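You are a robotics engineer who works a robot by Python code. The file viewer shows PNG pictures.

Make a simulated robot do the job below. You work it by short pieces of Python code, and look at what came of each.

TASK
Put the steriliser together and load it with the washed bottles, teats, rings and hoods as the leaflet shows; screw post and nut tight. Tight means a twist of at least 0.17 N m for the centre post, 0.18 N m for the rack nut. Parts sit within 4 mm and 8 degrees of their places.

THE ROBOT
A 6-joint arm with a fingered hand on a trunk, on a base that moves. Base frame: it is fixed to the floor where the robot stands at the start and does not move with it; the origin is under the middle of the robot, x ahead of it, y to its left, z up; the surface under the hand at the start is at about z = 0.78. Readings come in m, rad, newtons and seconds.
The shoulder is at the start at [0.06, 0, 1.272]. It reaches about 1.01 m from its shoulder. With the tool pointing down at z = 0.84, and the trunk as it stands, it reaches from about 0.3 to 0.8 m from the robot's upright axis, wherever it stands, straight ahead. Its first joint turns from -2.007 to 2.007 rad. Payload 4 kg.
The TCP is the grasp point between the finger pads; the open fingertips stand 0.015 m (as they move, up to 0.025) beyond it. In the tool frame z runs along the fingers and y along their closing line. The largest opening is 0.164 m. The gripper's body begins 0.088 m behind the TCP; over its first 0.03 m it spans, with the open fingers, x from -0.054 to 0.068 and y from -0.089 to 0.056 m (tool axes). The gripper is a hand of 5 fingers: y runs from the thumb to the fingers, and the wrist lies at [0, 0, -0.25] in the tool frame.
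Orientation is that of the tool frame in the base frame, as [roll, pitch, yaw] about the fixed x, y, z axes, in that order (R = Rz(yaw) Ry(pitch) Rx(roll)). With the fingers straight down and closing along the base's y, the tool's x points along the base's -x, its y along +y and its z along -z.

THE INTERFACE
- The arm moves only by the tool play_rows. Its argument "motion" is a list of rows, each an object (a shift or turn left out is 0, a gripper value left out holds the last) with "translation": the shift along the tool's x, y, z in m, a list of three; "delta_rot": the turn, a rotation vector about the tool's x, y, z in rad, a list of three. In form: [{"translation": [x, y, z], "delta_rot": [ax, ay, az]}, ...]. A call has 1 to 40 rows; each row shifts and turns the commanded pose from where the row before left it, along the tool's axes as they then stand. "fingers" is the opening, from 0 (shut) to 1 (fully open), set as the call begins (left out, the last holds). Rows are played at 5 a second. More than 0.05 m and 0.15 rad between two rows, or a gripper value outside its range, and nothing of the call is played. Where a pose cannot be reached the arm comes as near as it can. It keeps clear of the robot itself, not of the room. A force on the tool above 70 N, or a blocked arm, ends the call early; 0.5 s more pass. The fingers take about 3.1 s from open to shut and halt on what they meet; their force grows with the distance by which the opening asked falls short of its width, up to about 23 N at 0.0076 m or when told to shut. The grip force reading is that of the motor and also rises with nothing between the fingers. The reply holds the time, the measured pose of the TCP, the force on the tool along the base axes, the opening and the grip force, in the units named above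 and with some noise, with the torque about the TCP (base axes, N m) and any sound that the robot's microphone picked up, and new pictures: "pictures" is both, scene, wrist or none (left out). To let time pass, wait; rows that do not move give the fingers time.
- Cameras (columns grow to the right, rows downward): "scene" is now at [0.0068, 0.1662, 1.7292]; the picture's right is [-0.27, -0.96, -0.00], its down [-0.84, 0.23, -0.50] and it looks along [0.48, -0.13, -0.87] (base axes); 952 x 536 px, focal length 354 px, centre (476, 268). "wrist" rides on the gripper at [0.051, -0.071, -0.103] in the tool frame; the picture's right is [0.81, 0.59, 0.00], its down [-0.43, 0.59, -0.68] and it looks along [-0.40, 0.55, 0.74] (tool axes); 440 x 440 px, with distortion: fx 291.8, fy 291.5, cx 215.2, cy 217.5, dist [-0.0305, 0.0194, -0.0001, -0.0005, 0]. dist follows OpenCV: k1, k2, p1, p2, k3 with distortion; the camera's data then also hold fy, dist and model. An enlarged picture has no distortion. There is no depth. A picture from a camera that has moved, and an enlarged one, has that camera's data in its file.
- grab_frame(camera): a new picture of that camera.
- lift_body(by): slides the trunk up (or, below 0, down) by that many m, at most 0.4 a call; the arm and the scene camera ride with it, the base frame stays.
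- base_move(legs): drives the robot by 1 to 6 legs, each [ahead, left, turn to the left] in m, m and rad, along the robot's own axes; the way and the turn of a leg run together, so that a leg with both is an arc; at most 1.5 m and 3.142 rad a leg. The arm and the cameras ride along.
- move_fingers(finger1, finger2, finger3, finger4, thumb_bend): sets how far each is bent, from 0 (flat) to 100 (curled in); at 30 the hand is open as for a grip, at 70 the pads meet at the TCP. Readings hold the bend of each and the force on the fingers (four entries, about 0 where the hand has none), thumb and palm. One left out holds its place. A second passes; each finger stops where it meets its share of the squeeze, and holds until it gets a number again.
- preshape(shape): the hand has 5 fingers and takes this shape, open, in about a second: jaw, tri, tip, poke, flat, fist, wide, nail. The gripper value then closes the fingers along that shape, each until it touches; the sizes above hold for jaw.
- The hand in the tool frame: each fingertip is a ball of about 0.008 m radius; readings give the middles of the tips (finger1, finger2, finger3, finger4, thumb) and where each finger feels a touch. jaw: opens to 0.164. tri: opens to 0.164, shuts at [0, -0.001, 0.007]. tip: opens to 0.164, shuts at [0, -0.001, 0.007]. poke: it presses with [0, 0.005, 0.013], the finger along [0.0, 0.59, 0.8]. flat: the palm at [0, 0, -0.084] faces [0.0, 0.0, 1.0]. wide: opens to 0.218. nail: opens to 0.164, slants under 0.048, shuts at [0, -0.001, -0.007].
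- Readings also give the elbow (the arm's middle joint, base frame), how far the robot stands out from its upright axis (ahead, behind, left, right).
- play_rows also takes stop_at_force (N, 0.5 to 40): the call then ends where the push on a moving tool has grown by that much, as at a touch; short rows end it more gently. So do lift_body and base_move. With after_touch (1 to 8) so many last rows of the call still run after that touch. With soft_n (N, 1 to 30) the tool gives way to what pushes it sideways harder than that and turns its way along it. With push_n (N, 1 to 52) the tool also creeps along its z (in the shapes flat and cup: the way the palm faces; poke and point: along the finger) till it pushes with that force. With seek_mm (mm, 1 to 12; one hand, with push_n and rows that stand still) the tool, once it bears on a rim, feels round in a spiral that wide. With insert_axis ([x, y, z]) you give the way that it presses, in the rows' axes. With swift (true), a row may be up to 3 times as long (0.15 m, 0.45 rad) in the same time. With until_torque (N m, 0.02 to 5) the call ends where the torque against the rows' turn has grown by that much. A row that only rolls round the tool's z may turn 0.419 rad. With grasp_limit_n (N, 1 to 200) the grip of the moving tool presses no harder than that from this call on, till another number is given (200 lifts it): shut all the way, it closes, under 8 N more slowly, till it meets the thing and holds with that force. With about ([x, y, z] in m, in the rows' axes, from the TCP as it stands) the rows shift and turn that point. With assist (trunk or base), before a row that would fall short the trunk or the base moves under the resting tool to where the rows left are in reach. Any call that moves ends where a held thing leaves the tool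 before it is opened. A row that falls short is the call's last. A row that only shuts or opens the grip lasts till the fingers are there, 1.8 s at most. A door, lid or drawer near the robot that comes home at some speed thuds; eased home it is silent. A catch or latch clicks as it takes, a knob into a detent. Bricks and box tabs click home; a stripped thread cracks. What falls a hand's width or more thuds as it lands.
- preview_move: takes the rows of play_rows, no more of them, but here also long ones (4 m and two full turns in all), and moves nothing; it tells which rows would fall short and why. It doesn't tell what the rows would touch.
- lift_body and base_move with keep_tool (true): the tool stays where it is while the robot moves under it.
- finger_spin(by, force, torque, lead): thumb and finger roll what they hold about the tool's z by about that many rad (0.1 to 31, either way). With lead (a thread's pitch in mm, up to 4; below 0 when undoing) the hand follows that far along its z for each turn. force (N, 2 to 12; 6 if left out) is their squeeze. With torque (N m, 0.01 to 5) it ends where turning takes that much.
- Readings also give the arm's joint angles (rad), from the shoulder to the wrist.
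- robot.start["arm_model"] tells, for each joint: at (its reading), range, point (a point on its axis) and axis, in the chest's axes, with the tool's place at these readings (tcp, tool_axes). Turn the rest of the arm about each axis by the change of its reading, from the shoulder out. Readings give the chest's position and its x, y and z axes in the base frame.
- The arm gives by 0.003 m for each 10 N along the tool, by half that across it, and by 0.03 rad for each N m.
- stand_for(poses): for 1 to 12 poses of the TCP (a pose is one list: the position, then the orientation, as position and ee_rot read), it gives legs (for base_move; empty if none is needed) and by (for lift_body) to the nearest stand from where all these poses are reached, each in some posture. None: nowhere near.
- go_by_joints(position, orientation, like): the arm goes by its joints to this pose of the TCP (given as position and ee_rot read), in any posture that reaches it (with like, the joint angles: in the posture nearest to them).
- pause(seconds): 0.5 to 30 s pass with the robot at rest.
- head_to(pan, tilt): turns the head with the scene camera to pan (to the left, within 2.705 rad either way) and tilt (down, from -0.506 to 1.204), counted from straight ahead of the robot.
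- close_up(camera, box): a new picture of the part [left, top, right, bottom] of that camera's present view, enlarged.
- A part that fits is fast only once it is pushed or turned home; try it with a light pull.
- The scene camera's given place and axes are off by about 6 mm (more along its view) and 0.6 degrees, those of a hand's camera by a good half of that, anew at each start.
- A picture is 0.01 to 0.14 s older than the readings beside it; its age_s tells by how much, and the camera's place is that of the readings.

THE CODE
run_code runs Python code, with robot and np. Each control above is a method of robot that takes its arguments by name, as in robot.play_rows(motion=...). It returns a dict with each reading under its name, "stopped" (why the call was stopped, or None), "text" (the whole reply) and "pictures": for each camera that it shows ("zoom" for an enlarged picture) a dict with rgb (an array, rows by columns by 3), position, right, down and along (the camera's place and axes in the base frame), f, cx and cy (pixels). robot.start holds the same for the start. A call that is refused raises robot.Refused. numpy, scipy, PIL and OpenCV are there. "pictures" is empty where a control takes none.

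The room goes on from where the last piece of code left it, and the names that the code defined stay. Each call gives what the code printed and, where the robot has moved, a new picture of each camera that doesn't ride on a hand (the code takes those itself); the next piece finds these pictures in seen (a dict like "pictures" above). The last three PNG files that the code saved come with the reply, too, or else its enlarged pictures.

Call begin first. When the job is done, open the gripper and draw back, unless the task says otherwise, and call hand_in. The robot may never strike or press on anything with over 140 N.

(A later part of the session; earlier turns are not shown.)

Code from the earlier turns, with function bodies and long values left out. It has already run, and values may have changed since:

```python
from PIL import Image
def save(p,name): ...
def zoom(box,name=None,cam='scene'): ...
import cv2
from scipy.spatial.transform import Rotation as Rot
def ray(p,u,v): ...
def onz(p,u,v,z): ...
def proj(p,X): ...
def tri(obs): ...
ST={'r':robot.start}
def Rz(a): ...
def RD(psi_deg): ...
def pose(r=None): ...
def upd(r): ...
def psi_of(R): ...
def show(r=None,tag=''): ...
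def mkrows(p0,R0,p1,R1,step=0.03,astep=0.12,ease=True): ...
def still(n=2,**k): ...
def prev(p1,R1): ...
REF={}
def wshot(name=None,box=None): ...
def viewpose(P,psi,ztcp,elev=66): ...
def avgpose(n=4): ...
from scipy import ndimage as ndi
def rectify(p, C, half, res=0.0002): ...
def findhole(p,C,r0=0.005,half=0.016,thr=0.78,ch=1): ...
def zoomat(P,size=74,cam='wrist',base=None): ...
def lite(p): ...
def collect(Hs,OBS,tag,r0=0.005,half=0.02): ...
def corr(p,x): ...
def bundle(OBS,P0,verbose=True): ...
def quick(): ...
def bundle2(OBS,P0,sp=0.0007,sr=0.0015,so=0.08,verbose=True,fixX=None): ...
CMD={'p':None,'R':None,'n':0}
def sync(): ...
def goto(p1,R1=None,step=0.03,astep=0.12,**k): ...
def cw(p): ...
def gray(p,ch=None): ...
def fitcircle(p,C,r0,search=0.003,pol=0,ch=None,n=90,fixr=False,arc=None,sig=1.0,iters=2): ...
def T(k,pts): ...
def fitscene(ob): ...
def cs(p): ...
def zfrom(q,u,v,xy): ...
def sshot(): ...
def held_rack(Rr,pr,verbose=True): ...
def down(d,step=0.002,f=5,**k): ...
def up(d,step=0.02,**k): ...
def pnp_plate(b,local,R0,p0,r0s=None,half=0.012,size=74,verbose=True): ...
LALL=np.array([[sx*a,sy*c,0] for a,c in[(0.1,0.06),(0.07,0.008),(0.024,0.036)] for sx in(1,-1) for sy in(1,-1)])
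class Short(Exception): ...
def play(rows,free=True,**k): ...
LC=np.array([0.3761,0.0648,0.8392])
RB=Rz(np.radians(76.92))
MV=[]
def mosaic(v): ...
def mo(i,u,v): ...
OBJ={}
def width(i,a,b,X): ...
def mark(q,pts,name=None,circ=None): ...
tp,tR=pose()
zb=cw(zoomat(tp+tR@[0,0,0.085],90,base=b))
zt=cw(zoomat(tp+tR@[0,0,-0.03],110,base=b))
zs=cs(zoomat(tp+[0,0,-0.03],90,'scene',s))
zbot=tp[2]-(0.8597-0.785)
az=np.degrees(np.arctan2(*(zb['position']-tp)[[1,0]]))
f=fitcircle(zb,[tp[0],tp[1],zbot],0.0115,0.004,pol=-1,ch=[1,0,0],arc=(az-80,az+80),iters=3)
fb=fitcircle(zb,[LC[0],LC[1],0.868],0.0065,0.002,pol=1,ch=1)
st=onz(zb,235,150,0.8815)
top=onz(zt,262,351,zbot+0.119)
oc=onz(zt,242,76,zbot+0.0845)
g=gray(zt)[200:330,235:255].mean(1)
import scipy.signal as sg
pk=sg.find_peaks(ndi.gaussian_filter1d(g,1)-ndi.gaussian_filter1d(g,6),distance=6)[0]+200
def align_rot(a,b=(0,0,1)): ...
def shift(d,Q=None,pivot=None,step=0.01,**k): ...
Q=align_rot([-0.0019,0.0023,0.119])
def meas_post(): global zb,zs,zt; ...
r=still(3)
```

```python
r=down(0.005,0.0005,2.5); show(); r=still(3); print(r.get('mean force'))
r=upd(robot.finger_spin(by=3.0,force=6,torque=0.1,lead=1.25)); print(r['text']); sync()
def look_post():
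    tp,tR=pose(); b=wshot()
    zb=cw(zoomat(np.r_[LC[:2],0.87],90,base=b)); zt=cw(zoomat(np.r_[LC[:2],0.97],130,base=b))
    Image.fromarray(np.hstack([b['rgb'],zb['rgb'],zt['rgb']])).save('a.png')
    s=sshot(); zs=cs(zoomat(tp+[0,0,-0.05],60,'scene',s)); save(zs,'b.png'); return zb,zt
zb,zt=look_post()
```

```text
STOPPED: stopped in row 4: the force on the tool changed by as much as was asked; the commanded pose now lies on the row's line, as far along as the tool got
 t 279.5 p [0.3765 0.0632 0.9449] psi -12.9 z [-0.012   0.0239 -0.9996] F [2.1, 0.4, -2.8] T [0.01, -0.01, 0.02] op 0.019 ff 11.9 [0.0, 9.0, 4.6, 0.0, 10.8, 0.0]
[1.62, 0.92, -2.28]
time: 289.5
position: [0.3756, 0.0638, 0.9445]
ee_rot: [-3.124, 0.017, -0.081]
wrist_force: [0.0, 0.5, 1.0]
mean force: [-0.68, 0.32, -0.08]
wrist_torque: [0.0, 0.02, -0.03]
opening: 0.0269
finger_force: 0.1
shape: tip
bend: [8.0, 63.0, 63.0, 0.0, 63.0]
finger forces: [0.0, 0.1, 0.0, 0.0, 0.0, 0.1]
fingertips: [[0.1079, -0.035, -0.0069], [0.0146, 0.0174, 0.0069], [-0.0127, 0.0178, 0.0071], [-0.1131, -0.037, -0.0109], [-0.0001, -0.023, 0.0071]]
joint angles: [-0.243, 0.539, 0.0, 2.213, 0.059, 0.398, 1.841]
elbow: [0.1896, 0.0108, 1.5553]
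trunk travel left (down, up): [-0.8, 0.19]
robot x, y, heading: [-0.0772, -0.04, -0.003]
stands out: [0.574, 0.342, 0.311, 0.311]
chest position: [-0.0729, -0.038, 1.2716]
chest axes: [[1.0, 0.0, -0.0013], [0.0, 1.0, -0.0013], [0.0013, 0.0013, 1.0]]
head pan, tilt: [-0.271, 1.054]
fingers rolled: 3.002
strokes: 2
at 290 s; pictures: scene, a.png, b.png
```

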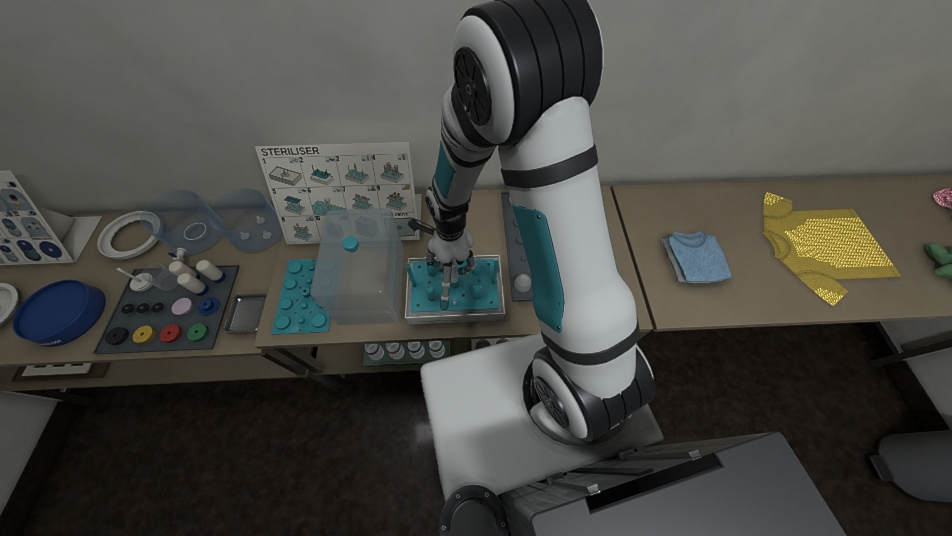

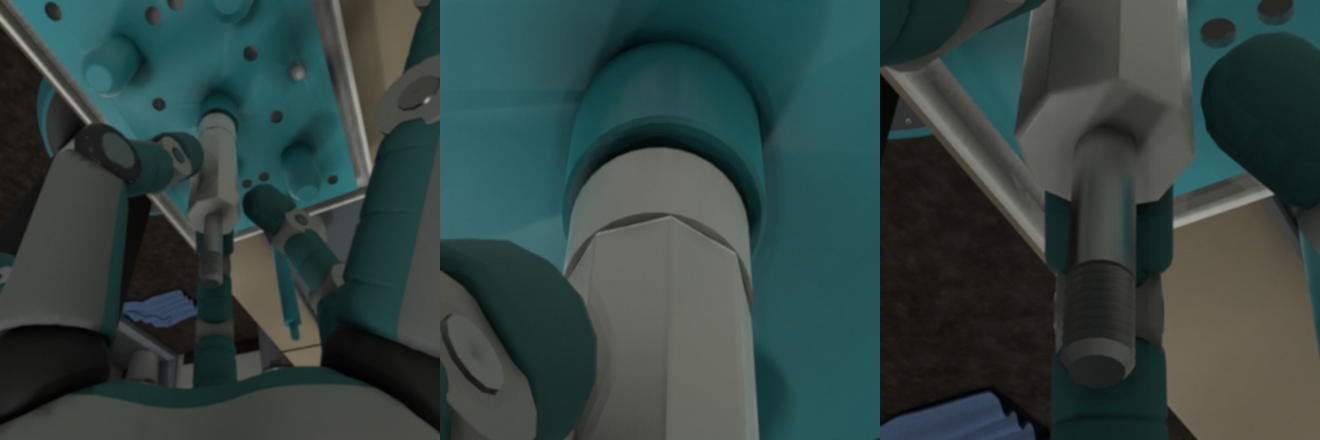

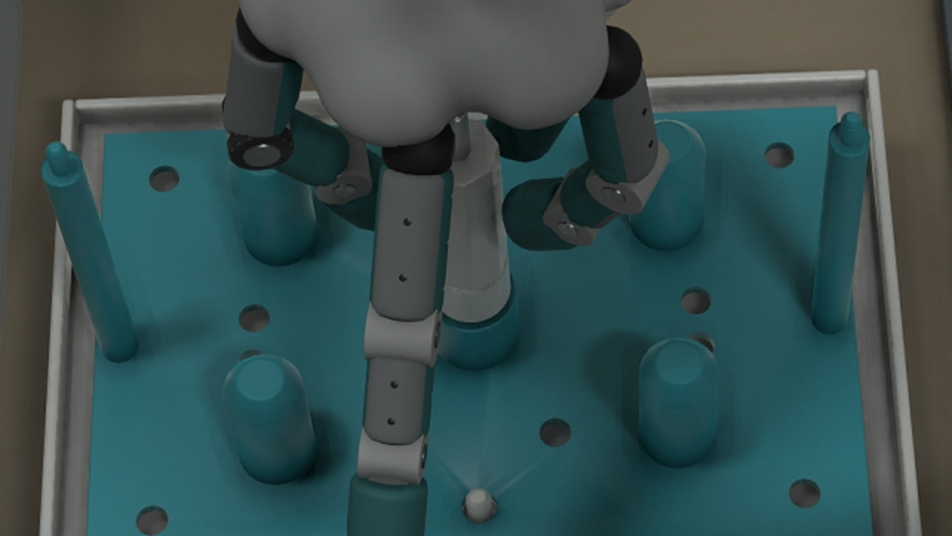

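```python
still(2,fingers=0.25)
goto([CMD['p'][0],CMD['p'][1],1.04],-185,step=0.012); show()
b=wshot(); pnp_plate(b,LALL,RB,LC)
upd(robot.preshape(shape='jaw')); still(4,fingers=0.22)
PV=[]
for psi in (-185,-90,0):
    goto([LC[0],LC[1],1.03],psi,astep=0.14); still(2); b=wshot(); PV.append(cw(zoomat(np.r_[LC[:2],0.965],100,base=b)))
Image.fromarray(np.hstack([mark(q,[np.r_[LC[:2],0.99],np.r_[LC[:2],0.955]]) for q in PV])).save('a.png')
```

```text
t 292.8 p [0.3738 0.0653 1.0408] psi 174.8 z [ 0.0015  0.0055 -1.    ] F [-0.5, -0.2, -1.1] T [0.02, 0.01, 0.0] op 0.0382 ff 0.0 [0.0, 0.0, 0.0, 0.0, 0.0, 0.0]
8 p [0.3758 0.0642 0.8395] yaw 76.9213199001811 n [0.0003 0.0002 1.    ] rms 0.016932198989251367
at 306 s; pictures: scene, a.png
```

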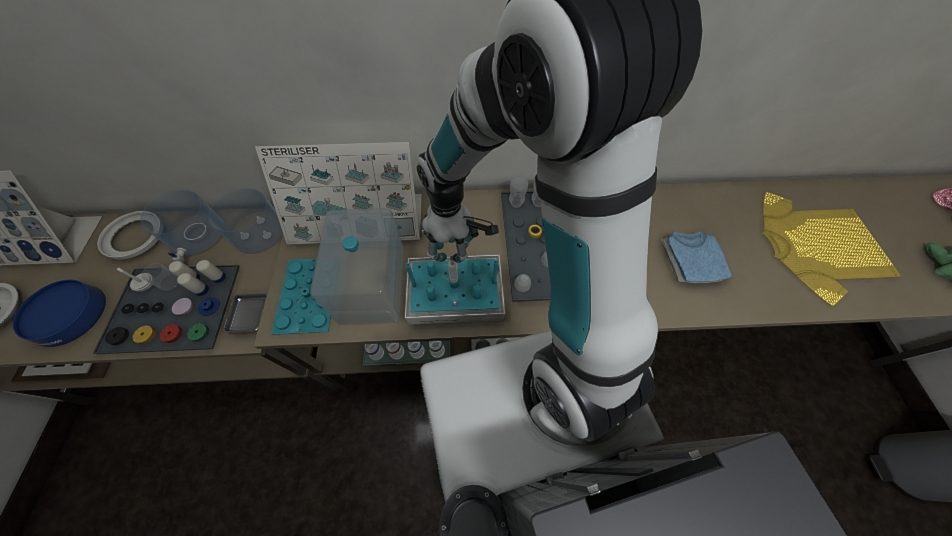

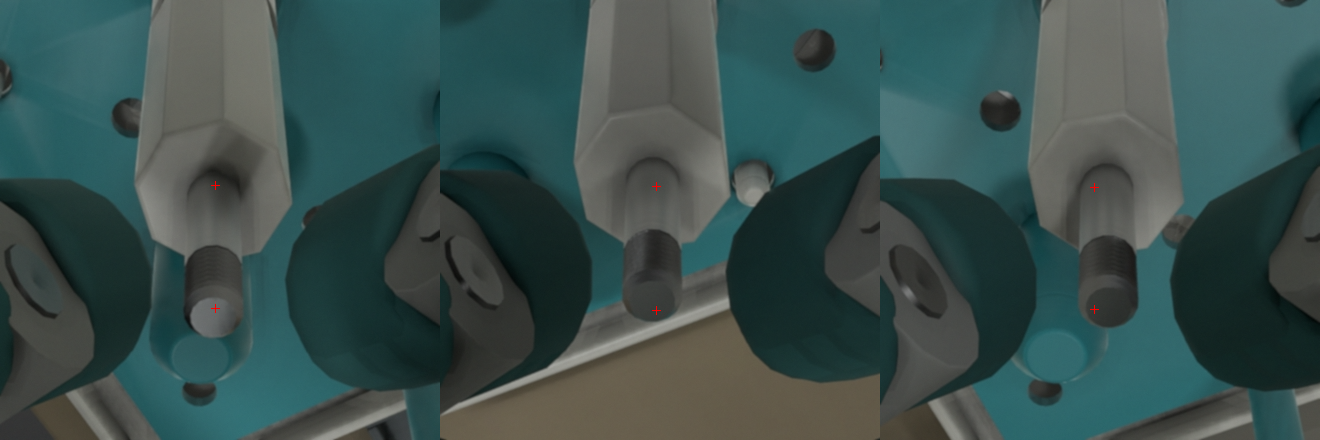

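```python
PTOP,e=tri([(PV[0],214,318),(PV[1],211,299),(PV[2],230,305)]); print(PTOP,e)
AX=np.array([0.3754,0.0647])
goto([AX[0],AX[1],1.0],80,astep=0.14); goto([AX[0],AX[1],0.944],80,step=0.006,stop_at_force=3)
def mf(n=3):
    r=still(n); return np.array(r.get('mean force',r['wrist_force']))
def tz(n=6):
    return np.mean([still(1)['wrist_torque'] for i in range(n)],0)
r=still(4,fingers=0,grasp_limit_n=12); still(3); show(); print(mf(),tz())
def twist(ang,step=0.2,tq=0.1,lead=0.00125):
    n=max(1,int(np.ceil(abs(ang)/step))); a=ang/n
    psi0=psi_of(pose()[1]); q0=ST['r']['joint angles'][6]
    r=play([{'translation':[0,0,lead*a/(2*np.pi)],'delta_rot':[0,0,a]}]*n,free=False,until_torque=tq)
    print('turned %.2f'%(r['joint angles'][6]-q0),'F',r['wrist_force'],'T',r['wrist_torque'],'p',r['position'],r.get('sound'))
    return r
r=twist(1.5); 
if not r['stopped']: r=twist(4.0)
print(mf(),tz()); zb,zt=look_post()
```

```text
[0.3745 0.0649 0.9903] [0.0011, 0.0004, 0.0007]
 t 313.6 p [0.3763 0.0655 0.9448] psi 80.1 z [ 0.0026 -0.0004 -1.    ] F [1.2, -0.6, -0.1] T [-0.03, -0.01, 0.02] op 0.0169 ff 9.0 [7.4, 8.0, 7.7, 6.0, 10.2, 0.0]
[ 1.32 -1.05 -0.18] [-0.0033 -0.0067 -0.01  ]
turned 1.52 F [1.3, -2.5, 0.0] T [-0.01, -0.03, 0.04] p [0.376, 0.0628, 0.9441] None
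turned 3.99 F [1.1, 2.5, 0.8] T [0.01, 0.01, 0.04] p [0.3757, 0.0655, 0.9446] None
[ 1.11  2.6  -0.26] [ 0.025  -0.0067  0.0317]
at 325 s; pictures: scene, a.png, b.png
```

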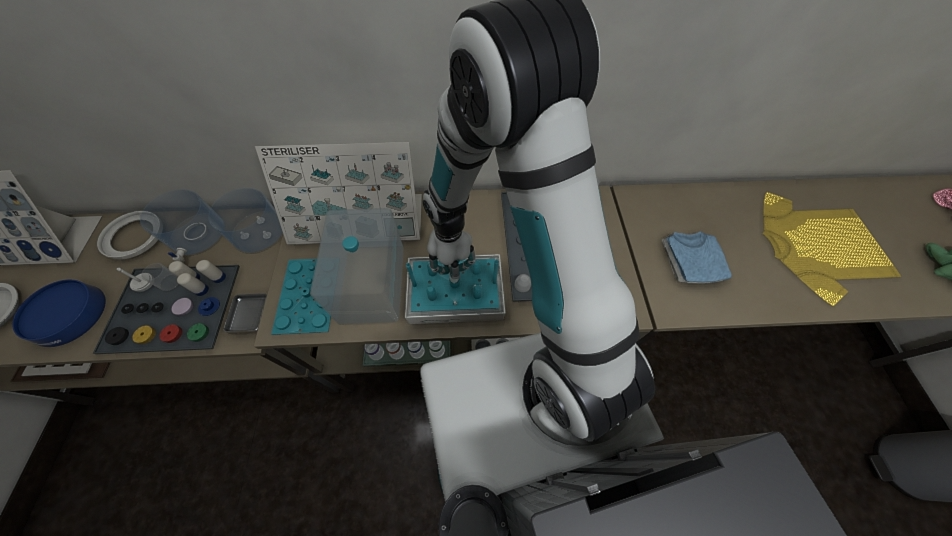

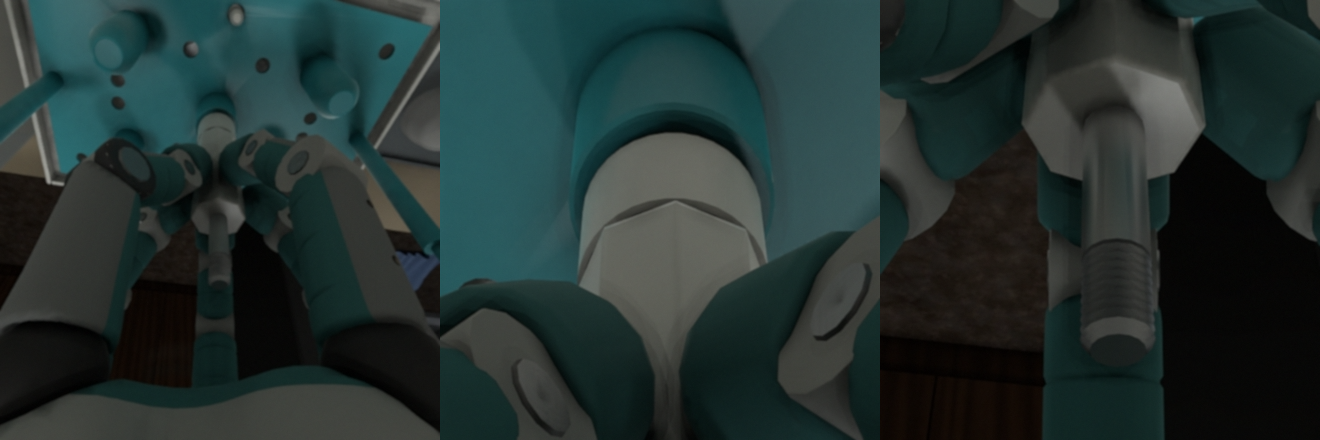

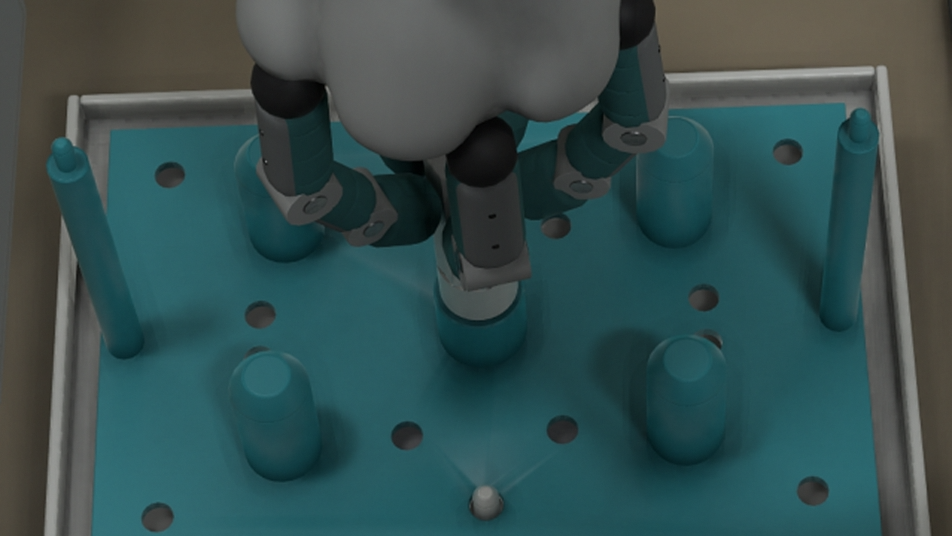

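```python
def rewind(ang,f=0.21):
    still(2,fingers=f); still(1)
    n=int(np.ceil(abs(ang)/0.35)); play([{'delta_rot':[0,0,-ang/n]}]*n,free=False); still(1)
def gap():
    b=wshot(); tp,tR=pose(); q=cw(zoomat(np.r_[LC[:2],0.87],90,base=b)); az=np.degrees(np.arctan2(*(q['position']-tp)[[1,0]]))
    f=fitcircle(q,[AX[0],AX[1],0.868],0.012,0.004,pol=-1,ch=[1,0,0],arc=(az-70,az+70),iters=3,fixr=True)
    r=pnp_plate(b,LALL,RB,LC,verbose=False)
    if f is None or r is None: return None
    u,v=proj(q,f[0])[0]; return zfrom(q,u,v,r[0])[2]-r[0][2]-0.0287
print('gap',gap())
for i in range(3):
    rewind(5.5); still(3,fingers=0); still(2)
    r=twist(5.5,0.15)
    print(mf(),tz(),'gap',gap())
    if r['stopped']: break
zb,zt=look_post()
```

```text
gap 0.002942781678737908
turned 5.51 F [-2.5, -1.1, -0.4] T [-0.03, 0.0, 0.0] p [0.376, 0.0635, 0.9427] None
[-1.84 -0.71  0.24] [-0.0033  0.0183  0.0283] gap 0.0022064248165069612
STOPPED: stopped in row 37: the torque grew by the amount asked; the commanded pose is now the measured one
turned 5.50 F [0.9, -1.2, -0.6] T [-0.04, -0.04, 0.09] p [0.3749, 0.0648, 0.9431] None
[ 1.1  -1.51  0.09] [-0.03   -0.035   0.1017] gap 0.0012958481248370214
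at 363 s; pictures: scene, a.png, b.png
```

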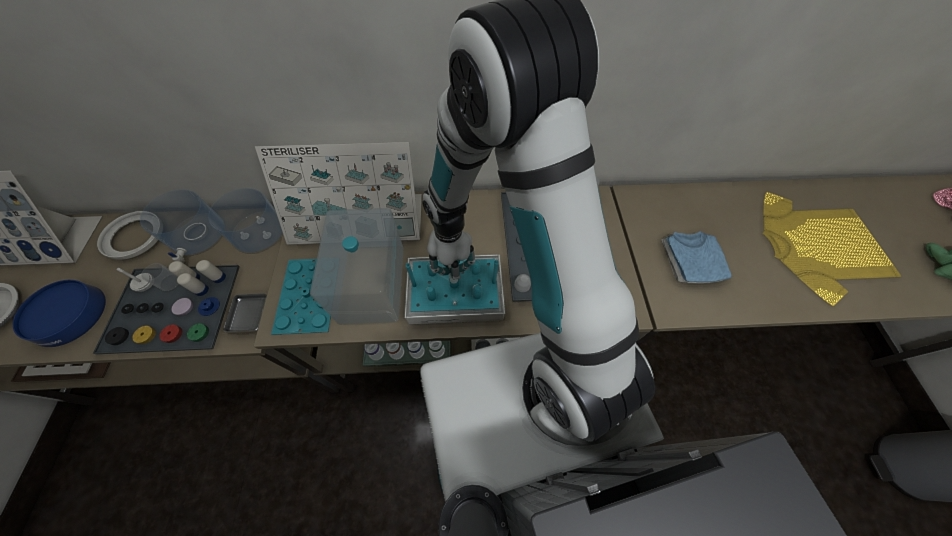

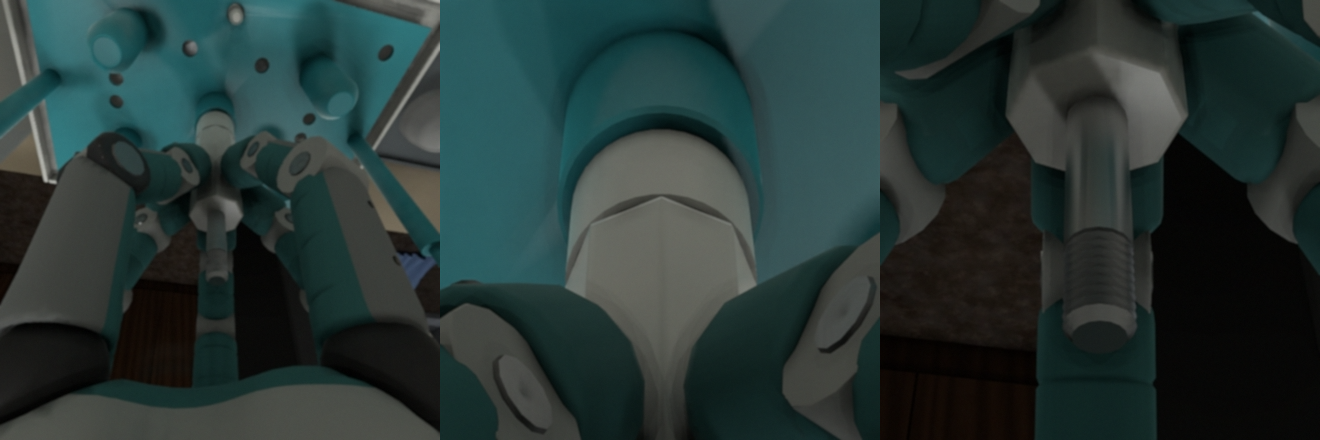

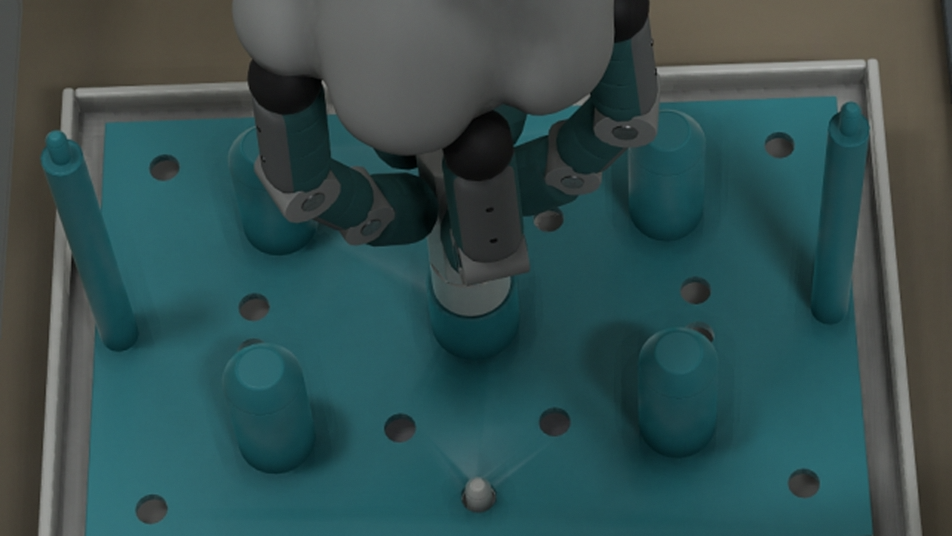

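```python
rewind(3.5); print('zero',tz(10)); still(3,fingers=0,grasp_limit_n=200); still(4); print('grip',tz(10),mf())
def tighten(target,step=0.04,nmax=30):
    q0=ST['r']['joint angles'][6]
    for i in range(nmax):
        r=play([{'delta_rot':[0,0,step]}],free=False); t=tz(5)
        print('%.3f'%(ST['r']['joint angles'][6]-q0),t,ST['r']['wrist_force'],r.get('sound'))
        if t[2]>target: return True
    return False
tighten(0.25,0.04,25)
print(tz(12)); print(gap()); b=wshot(); pnp_plate(b,LALL,RB,LC)
zb,zt=look_post()
```

```text
zero [ 0.01  -0.006  0.015]
grip [-0.006  0.004 -0.015] [ 0.15  0.94 -0.13]
0.033 [ 0.004 -0.014  0.036] [1.6, 2.2, 1.6] None
0.078 [-0.002 -0.01   0.108] [1.5, -1.1, -1.1] None
0.124 [-0.014 -0.018  0.124] [2.1, -1.3, -0.5] None
0.146 [-0.02  -0.034  0.136] [1.2, -1.3, -0.6] None
0.190 [-0.032 -0.014  0.15 ] [1.9, -1.9, 0.4] None
0.235 [-0.004 -0.03   0.122] [1.4, -1.9, -0.3] None
0.267 [-0.036 -0.026  0.16 ] [0.8, -1.7, -0.2] None
0.311 [-0.016 -0.018  0.176] [1.1, -1.6, -0.1] None
0.356 [ 0.   -0.03  0.18] [1.2, -2.5, 0.1] None
0.391 [-0.03  -0.016  0.188] [1.0, -1.4, 0.1] None
0.433 [ 0.002 -0.024  0.206] [2.1, -1.8, -0.5] None
0.471 [-0.014 -0.022  0.212] [2.1, -1.8, 0.0] None
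0.506 [-0.03  -0.032  0.22 ] [2.0, -1.3, 0.2] None
0.546 [-0.    -0.014  0.246] [1.8, -2.5, 0.4] None
0.593 [-0.002 -0.018  0.262] [1.8, -1.9, 0.2] None
[-0.0092 -0.0242  0.25  ]
-0.0016804717026078185
8 p [0.3763 0.0653 0.8403] yaw 76.77252439527615 n [-0.0009 -0.0011  1.    ] rms 0.019720647040627867
at 436 s; pictures: scene, a.png, b.png
```

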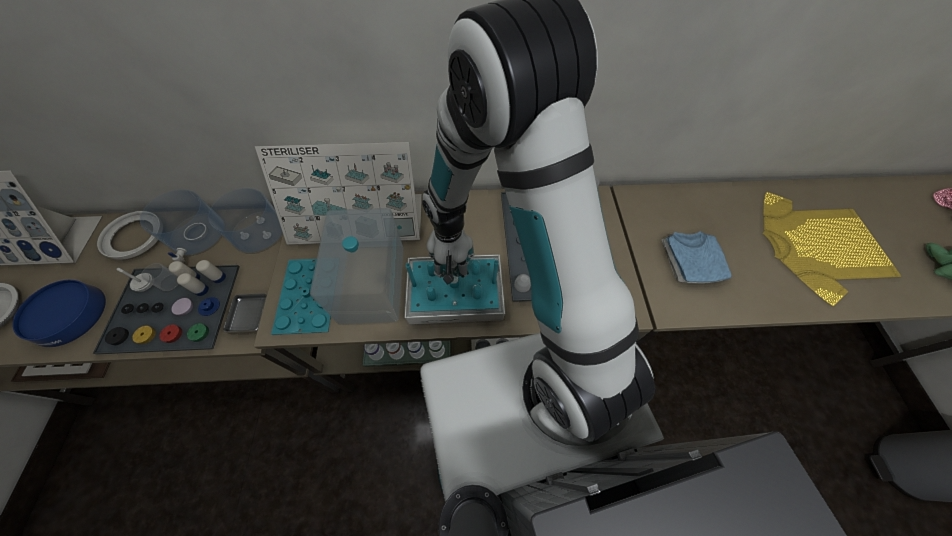

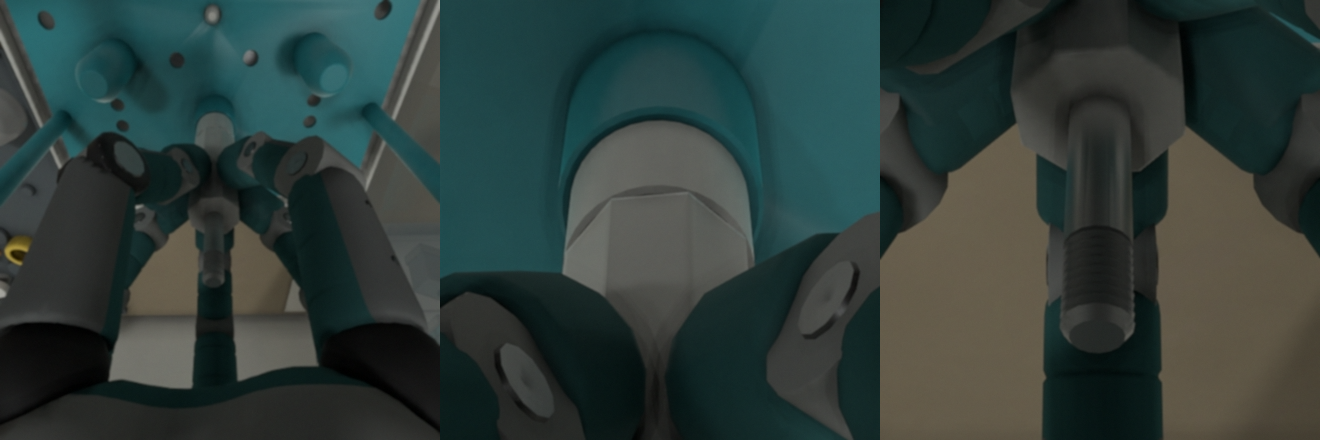

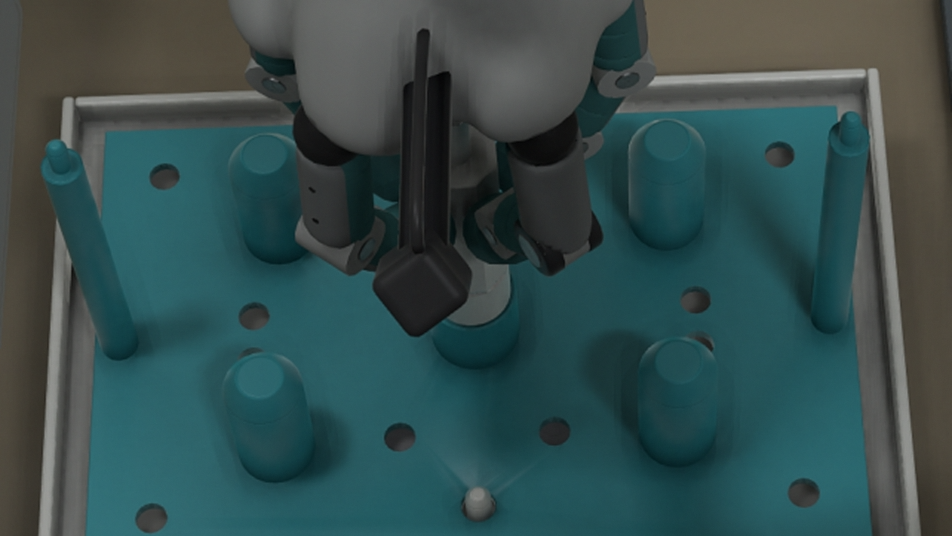

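```python
still(2,fingers=0.22); still(1); sync(); show()
goto([AX[0],AX[1],1.06],psi_of(CMD['R']),step=0.012)
goto([0.52,0.0,1.08],-103+0); still(3,fingers=0.40); still(2); show(); print(ST['r']['fingertips'])
def fingerplane(q,azdeg,name,half=0.13):
    tp,tR=pose(); a=np.radians(azdeg); e=tR@np.array([np.cos(a),np.sin(a),0]); zz=tR[:,2]
    res=0.0003; rr=np.arange(-half,half,res); hh=np.arange(-0.15,0.03,res)
    P=tp+rr[None,:,None]*e+hh[:,None,None]*zz; uv=proj(q,P.reshape(-1,3)).reshape(len(hh),len(rr),2).astype(np.float32)
    im=cv2.remap(q['rgb'],uv[...,0],uv[...,1],cv2.INTER_CUBIC); im=np.clip(im*1.5,0,255).astype(np.uint8)
    for r_ in np.arange(-0.12,0.121,0.02):
        x=int((r_+half)/res); cv2.line(im,(x,0),(x,len(hh)),(255,255,0),1); cv2.putText(im,'%d'%round(r_*1000),(x+2,12),0,0.4,(255,0,0),1)
    for h_ in np.arange(-0.14,0.021,0.02):
        y=int((h_+0.15)/res); cv2.line(im,(0,y),(len(rr),y),(255,255,0),1); cv2.putText(im,'%d'%round(h_*1000),(2,y-2),0,0.4,(255,0,0),1)
    Image.fromarray(im).save(name)
goto([0.52,0.0,1.12],-12); still(2)
s=sshot(); q=cs(zoomat(pose()[0]+[0,0,0.05],90,'scene',s)); save(q,'a.png'); fingerplane(q,-90,'b.png')
```

```text
t 438.1 p [0.3761 0.0655 0.9427] psi -69.0 z [-0.006  -0.0055 -1.    ] F [-0.2, -1.6, -0.4] T [-0.03, 0.0, -0.03] op 0.0363 ff 0.1 [0.1, 0.0, 0.0, 0.0, 0.0, 0.0]
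 t 444.8 p [ 0.5217 -0.0006  1.0802] psi -102.9 z [ 0.0018  0.0006 -1.    ] F [-0.1, 1.0, -0.2] T [-0.01, 0.01, 0.0] op 0.0651 ff 0.0 [0.0, 0.0, 0.0, 0.1, 0.1, 0.0]
[[0.0381, -0.0124, 0.0062], [0.0243, 0.0333, 0.0059], [-0.0238, 0.0326, 0.0069], [-0.0384, -0.0129, 0.0079], [0.0004, -0.0401, 0.0062]]
at 449 s; pictures: scene, a.png, b.png
```

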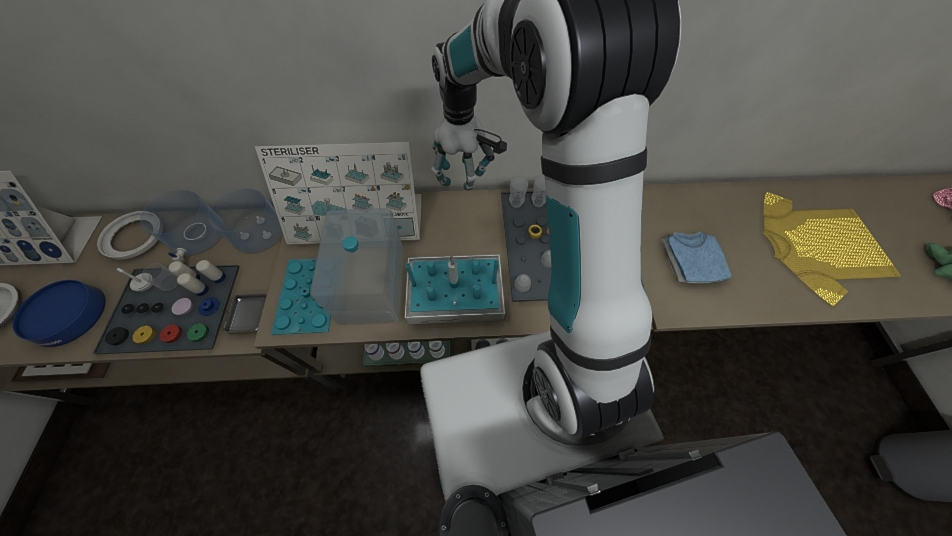

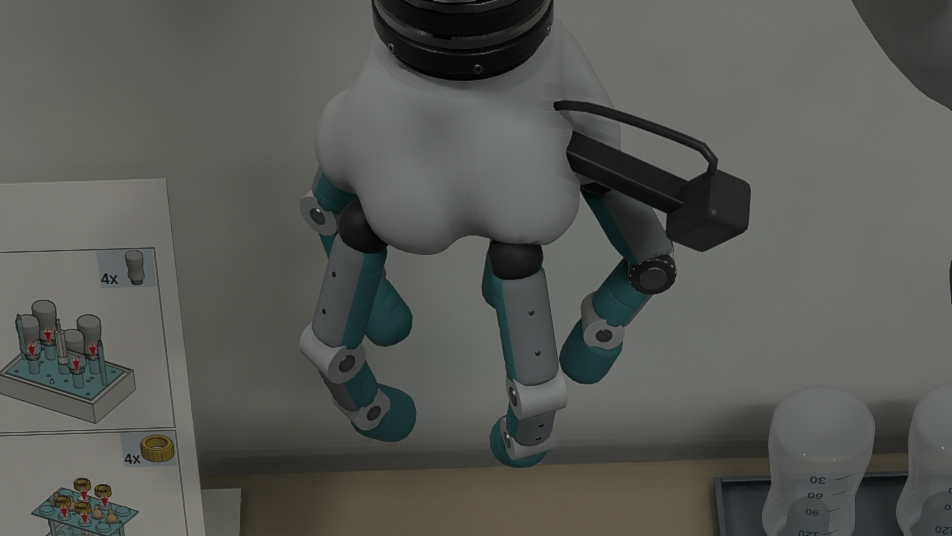

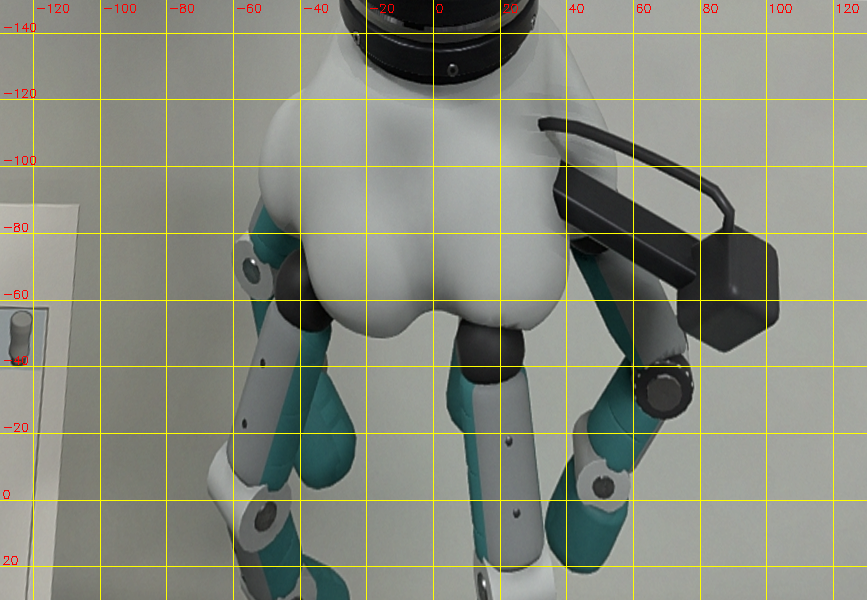

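```python
B=[OBJ['B1'].copy(),OBJ['B2'].copy(),OBJ['B3'].copy(),OBJ['B4'].copy()]
goto([0.60,-0.21,1.06],-40); goto([B[0][0]-0.01,B[0][1],0.95],-40,step=0.02); still(2); show()
b=wshot(); z=cw(zoomat(B[0]+[0,0,-0.03],170,base=b)); 
s=sshot(); q=cs(zoomat(B[0]+[0,-0.05,-0.02],90,'scene',s))
Image.fromarray(np.hstack([b['rgb'],z['rgb'],mark(z,[B[0]],None,[(np.r_[B[0][:2],0.88],0.027),(np.r_[B[0][:2],0.785],0.018)])])).save('a.png')
mark(q,B,'b.png',[(np.r_[x[:2],0.88],0.027) for x in B])
```

```text
t 454.6 p [ 0.631  -0.2174  0.9495] psi -40.3 z [-0.0006  0.0039 -1.    ] F [-0.5, -0.9, -0.5] T [-0.01, -0.04, -0.03] op 0.0651 ff 0.0 [0.0, 0.0, 0.0, 0.0, 0.0, 0.1]
at 455 s; pictures: scene, a.png, b.png
```

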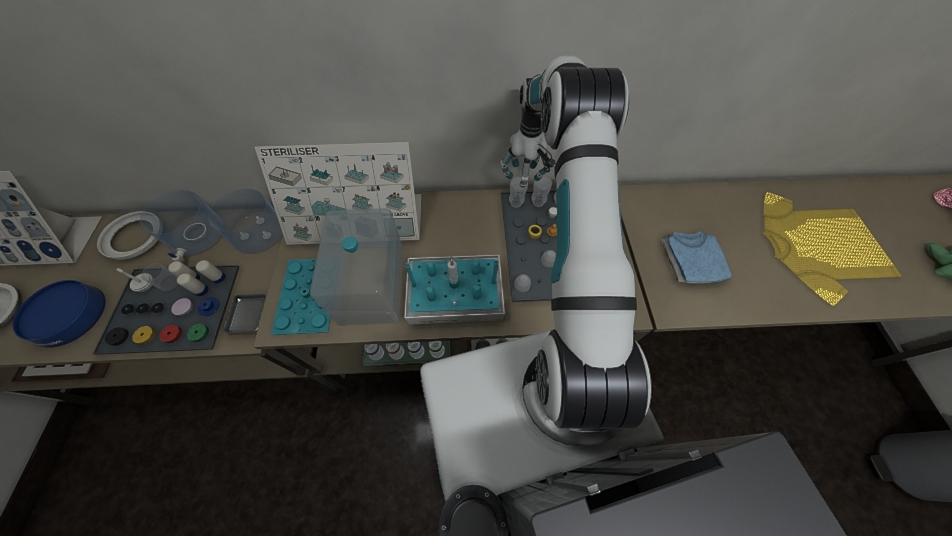

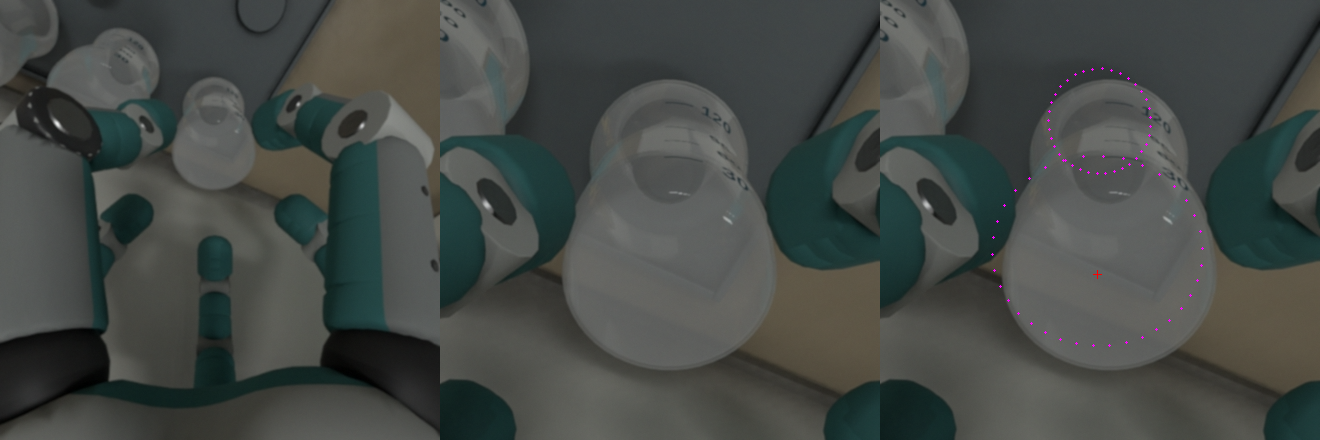

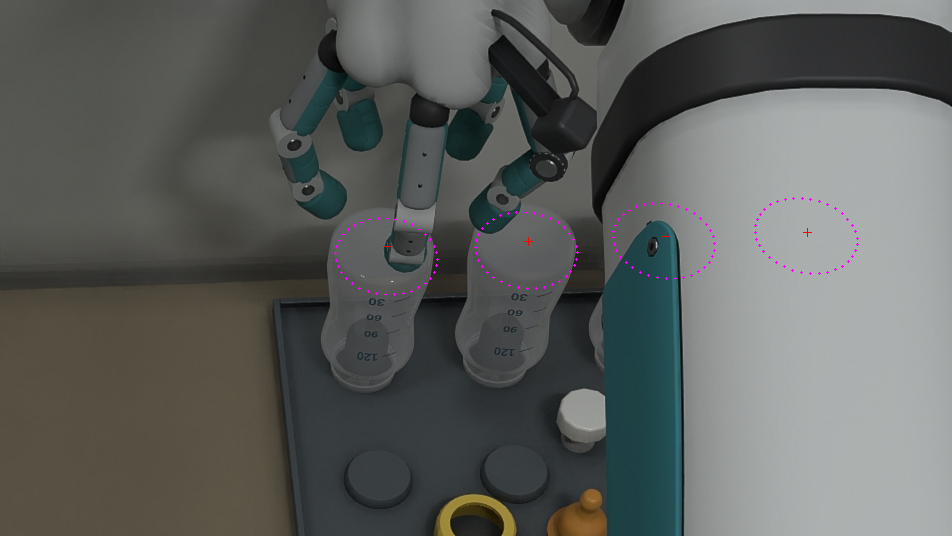

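```python
def rim(q,C,r0,search=0.008,span=85,far=True,fixr=False,pol=0,ch=None):
    az=np.degrees(np.arctan2(*(np.array(C)-q['position'])[[1,0]]))+(0 if far else 180)
    return fitcircle(q,C,r0,search,pol=pol,ch=ch,arc=(az-span,az+span),iters=3,fixr=fixr)
zB1=z
def best_view(i,P):
    for t in MV[i][2]:
        q=cw(t); u,v=proj(q,P)[0]
        if 60<u<380 and 60<v<380: return q
    return cw(MV[i][1])
views={0:[zB1,cs(REF['bot']),best_view(2,B[0]),best_view(5,B[0])],1:[cs(REF['bot']),best_view(2,B[1]),best_view(5,B[1]),best_view(1,B[1])],2:[cs(REF['bot']),best_view(2,B[2]),best_view(1,B[2])],3:[cs(REF['bot']),best_view(2,B[3]),best_view(1,B[3])]}
ims=[]
for k in range(4):
    C=np.r_[B[k][:2]+[0.003,0.002],0.884]
    for it in range(2):
        ob=[]
        for q in views[k]:
            f=rim(q,C,0.027,0.006 if it==0 else 0.003)
            if it==1: print(k,f)
            if f is not None and f[2]>0.4: ob.append((q,*proj(q,f[0])[0]))
        C,e=tri(ob)
    print('=>',C,e); B[k]=C
mark(cs(REF['bot']),B,'b.png',[(x,0.027) for x in B]+[(np.r_[x[:2],0.785],0.018) for x in B])
mark(zB1,B,'a.png',[(B[0],0.027),(np.r_[B[0][:2],0.785],0.018)]);
```

```text
0 (array([ 0.6448, -0.2134,  0.8863]), np.float64(0.027118224967659962), np.float64(0.9222222222222223))
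0 (array([ 0.6436, -0.2147,  0.8863]), np.float64(0.027090028650974117), np.float64(0.6222222222222222))
0 (array([ 0.6447, -0.216 ,  0.8863]), np.float64(0.026676713071980662), np.float64(0.4888888888888889))
0 (array([ 0.6452, -0.2147,  0.8863]), np.float64(0.026821489886728597), np.float64(0.5333333333333333))
=> [ 0.6446 -0.2148  0.8863] [0.0014, 0.0008, 0.0012, 0.0005]
1 (array([ 0.6272, -0.2888,  0.8859]), np.float64(0.026743422824740085), np.float64(0.5888888888888889))
1 (array([ 0.6274, -0.2899,  0.8859]), np.float64(0.02628336804847108), np.float64(0.4111111111111111))
1 (array([ 0.6285, -0.2884,  0.8859]), np.float64(0.026897972768621735), np.float64(0.6555555555555556))
1 (array([ 0.6292, -0.2891,  0.8859]), np.float64(0.027372392362472048), np.float64(0.35555555555555557))
=> [ 0.6275 -0.2892  0.8861] [0.0006, 0.0007, 0.0007]
2 (array([ 0.6119, -0.3643,  0.883 ]), np.float64(0.02710786471374042), np.float64(0.5222222222222223))
2 (array([ 0.6131, -0.3653,  0.883 ]), np.float64(0.02618652205564668), np.float64(0.35555555555555557))
2 (array([ 0.6129, -0.3665,  0.883 ]), np.float64(0.027522267190724328), np.float64(0.6111111111111112))
=> [ 0.6124 -0.3651  0.8832] [0.0009, 0.0009]
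3 (array([ 0.5935, -0.4375,  0.8843]), np.float64(0.026735481843998037), np.float64(0.34444444444444444))
3 (array([ 0.5937, -0.437 ,  0.8843]), np.float64(0.02741852310869381), np.float64(0.34444444444444444))
3 (array([ 0.5955, -0.4405,  0.8843]), np.float64(0.02697340601600656), np.float64(0.5666666666666667))
=> [ 0.5667 -0.2221  1.066 ] [0.0]
at 455 s; pictures: b.png, a.png
```

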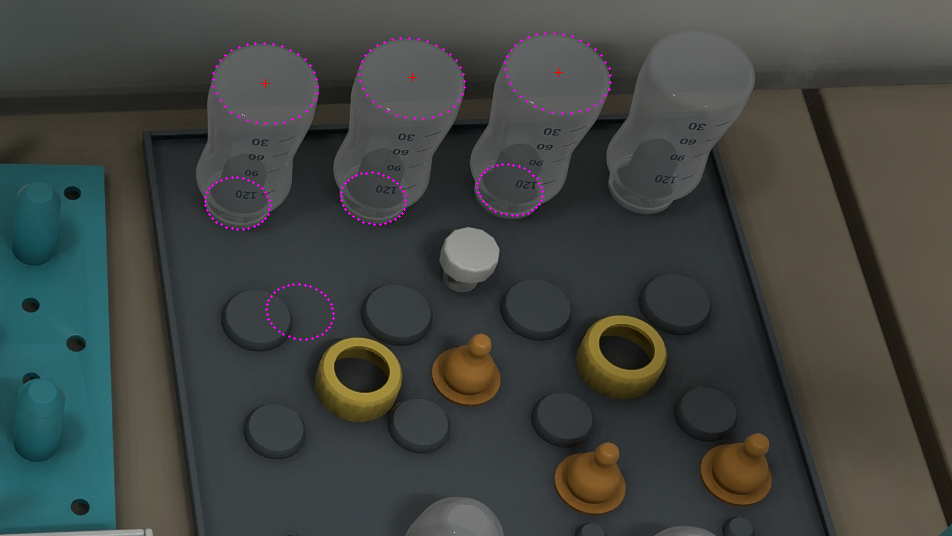

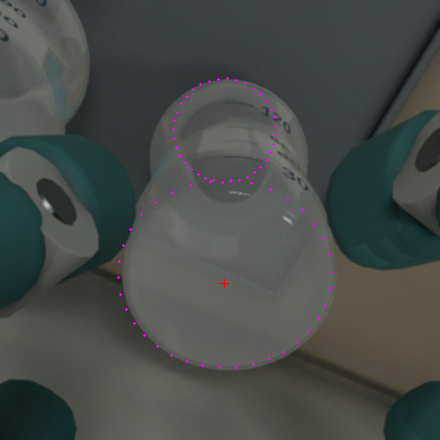

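```python
B=[np.array([0.6446,-0.2143,0.886])+i*np.array([-0.0169,-0.0744,0]) for i in range(4)]
def pick_bottle(C,psi):
    goto([C[0],C[1],0.93],psi,step=0.02); still(1)
    b=wshot(); z=cw(zoomat(C+[0,0,-0.01],170,base=b)); f=rim(z,C,0.027,0.004,span=70); print('rim',f)
    tp=pose()[0]
    if f is not None and f[2]>0.5 and np.linalg.norm(f[0]-C)<0.004: C=(C+f[0])/2
    r=goto([C[0],C[1],0.883],psi,step=0.005,stop_at_force=2.5); show()
    if r['stopped']: raise Short()
    still(4,fingers=0,grasp_limit_n=9); still(3); show(); 
    tp,tR=pose(); HB['top']=tR.T@(C-tp); HB['z']=tp[2]
    b0=wshot()
    r=up(0.06,0.005,stop_at_force=5)
    if r['stopped']: raise Short()
    still(2); show()
    b1=wshot(); Image.fromarray(np.hstack([b0['rgb'],b1['rgb'],wshot(None,[115,70,315,270])['rgb']])).save('a.png')
HB={}
pick_bottle(B[0],-40)
```

```text
rim (array([ 0.645 , -0.2141,  0.886 ]), np.float64(0.026859302177684213), np.float64(0.9777777777777777))
 t 458.5 p [ 0.6448 -0.2142  0.8823] psi -40.3 z [-0.0006  0.0039 -1.    ] F [-0.2, 0.0, -0.6] T [0.01, -0.02, -0.02] op 0.0651 ff 0.1 [0.0, 0.0, 0.1, 0.0, 0.0, 0.0]
 t 460.8 p [ 0.6446 -0.2143  0.8823] psi -40.3 z [-0.0006  0.0039 -1.    ] F [0.5, 0.1, 0.7] T [0.01, -0.02, -0.01] op 0.0479 ff 8.6 [7.7, 7.5, 8.4, 8.4, 8.1, 0.0]
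 t 464.8 p [ 0.6451 -0.2136  0.9427] psi -40.3 z [-0.0021  0.0052 -1.    ] F [0.6, 0.2, 0.5] T [0.0, -0.01, -0.03] op 0.0472 ff 8.5 [7.6, 8.3, 9.3, 7.9, 8.9, 0.1]
at 465 s; pictures: scene, a.png
```

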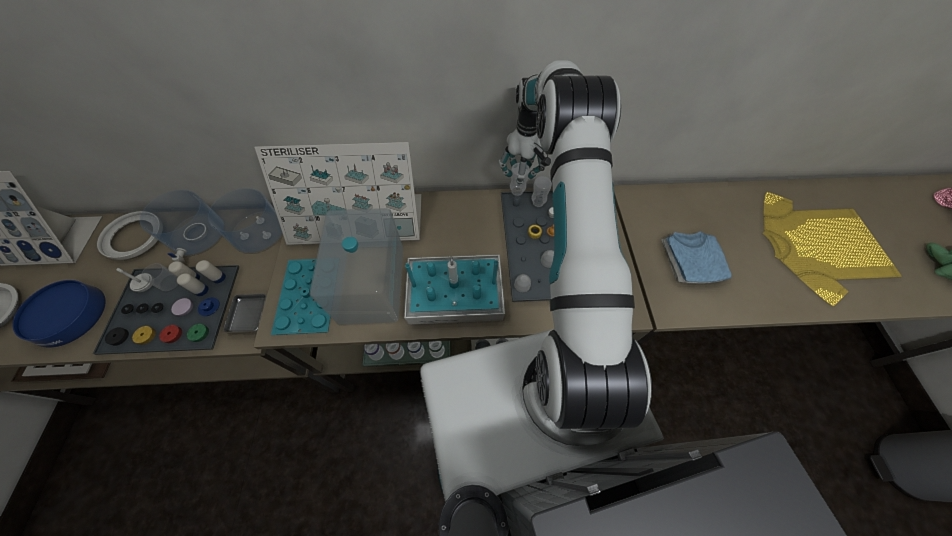

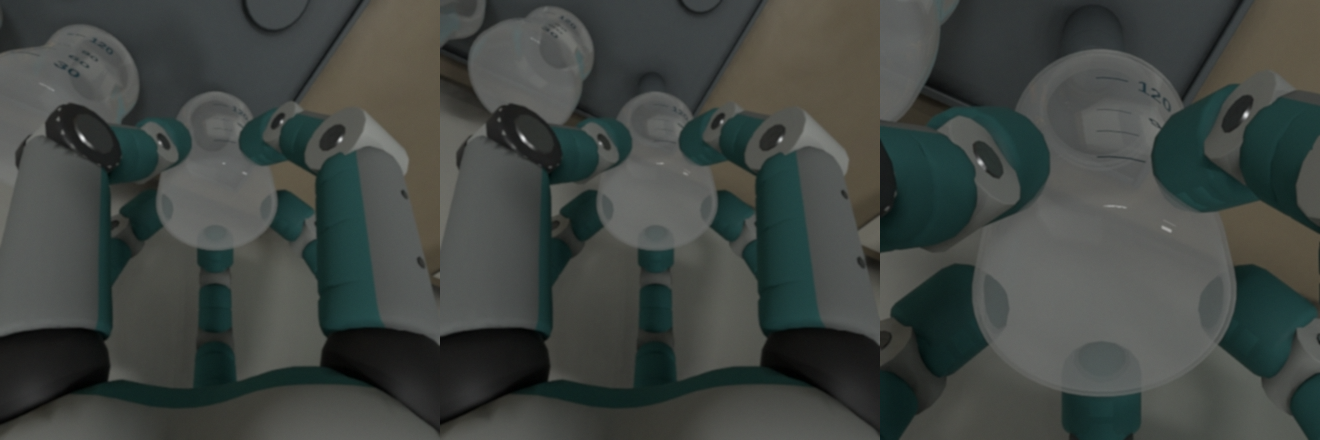

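```python
LC=np.array([0.3759,0.0648,0.8394]); RB=Rz(np.radians(76.85))
PEG={(a,b):LC+RB@np.array([a*0.062,b*0.038,0]) for a in(1,-1) for b in(1,-1)}
PPSI={(1,1):-34,(1,-1):-64,(-1,1):-28,(-1,-1):-70}
def carry_bottle(key):
    P=PEG[key]; p=CMD['p']
    goto([p[0]-0.03,p[1]+0.007,1.03],step=0.02); goto([p[0]-0.08,p[1]+0.03,1.11])
    goto([P[0],P[1],1.11],PPSI[key]); goto([P[0],P[1],1.003],PPSI[key],step=0.015); still(2); show()
    tp,tR=pose(); b=wshot(); z=cw(zoomat(np.r_[P[:2],0.9],130,base=b)); M=tp+tR@np.array([0,0,0.097])
    Image.fromarray(np.hstack([b['rgb'],mark(z,[P+[0,0,0.05]],None,[(M,0.018),(P,0.013)])])).save('a.png')
    s=sshot(); q=cs(zoomat(np.r_[P[:2],0.92],90,'scene',s)); mark(q,[P+[0,0,0.05]],'b.png',[(M,0.018),(P,0.013)])
carry_bottle((1,-1))
```

```text
t 474.8 p [0.426  0.1159 1.0014] psi -63.9 z [ 0.0023 -0.0011 -1.    ] F [-0.4, 0.4, -0.5] T [0.03, 0.02, -0.02] op 0.0469 ff 9.3 [8.3, 9.3, 8.7, 6.6, 7.0, 0.1]
at 475 s; pictures: scene, a.png, b.png
```

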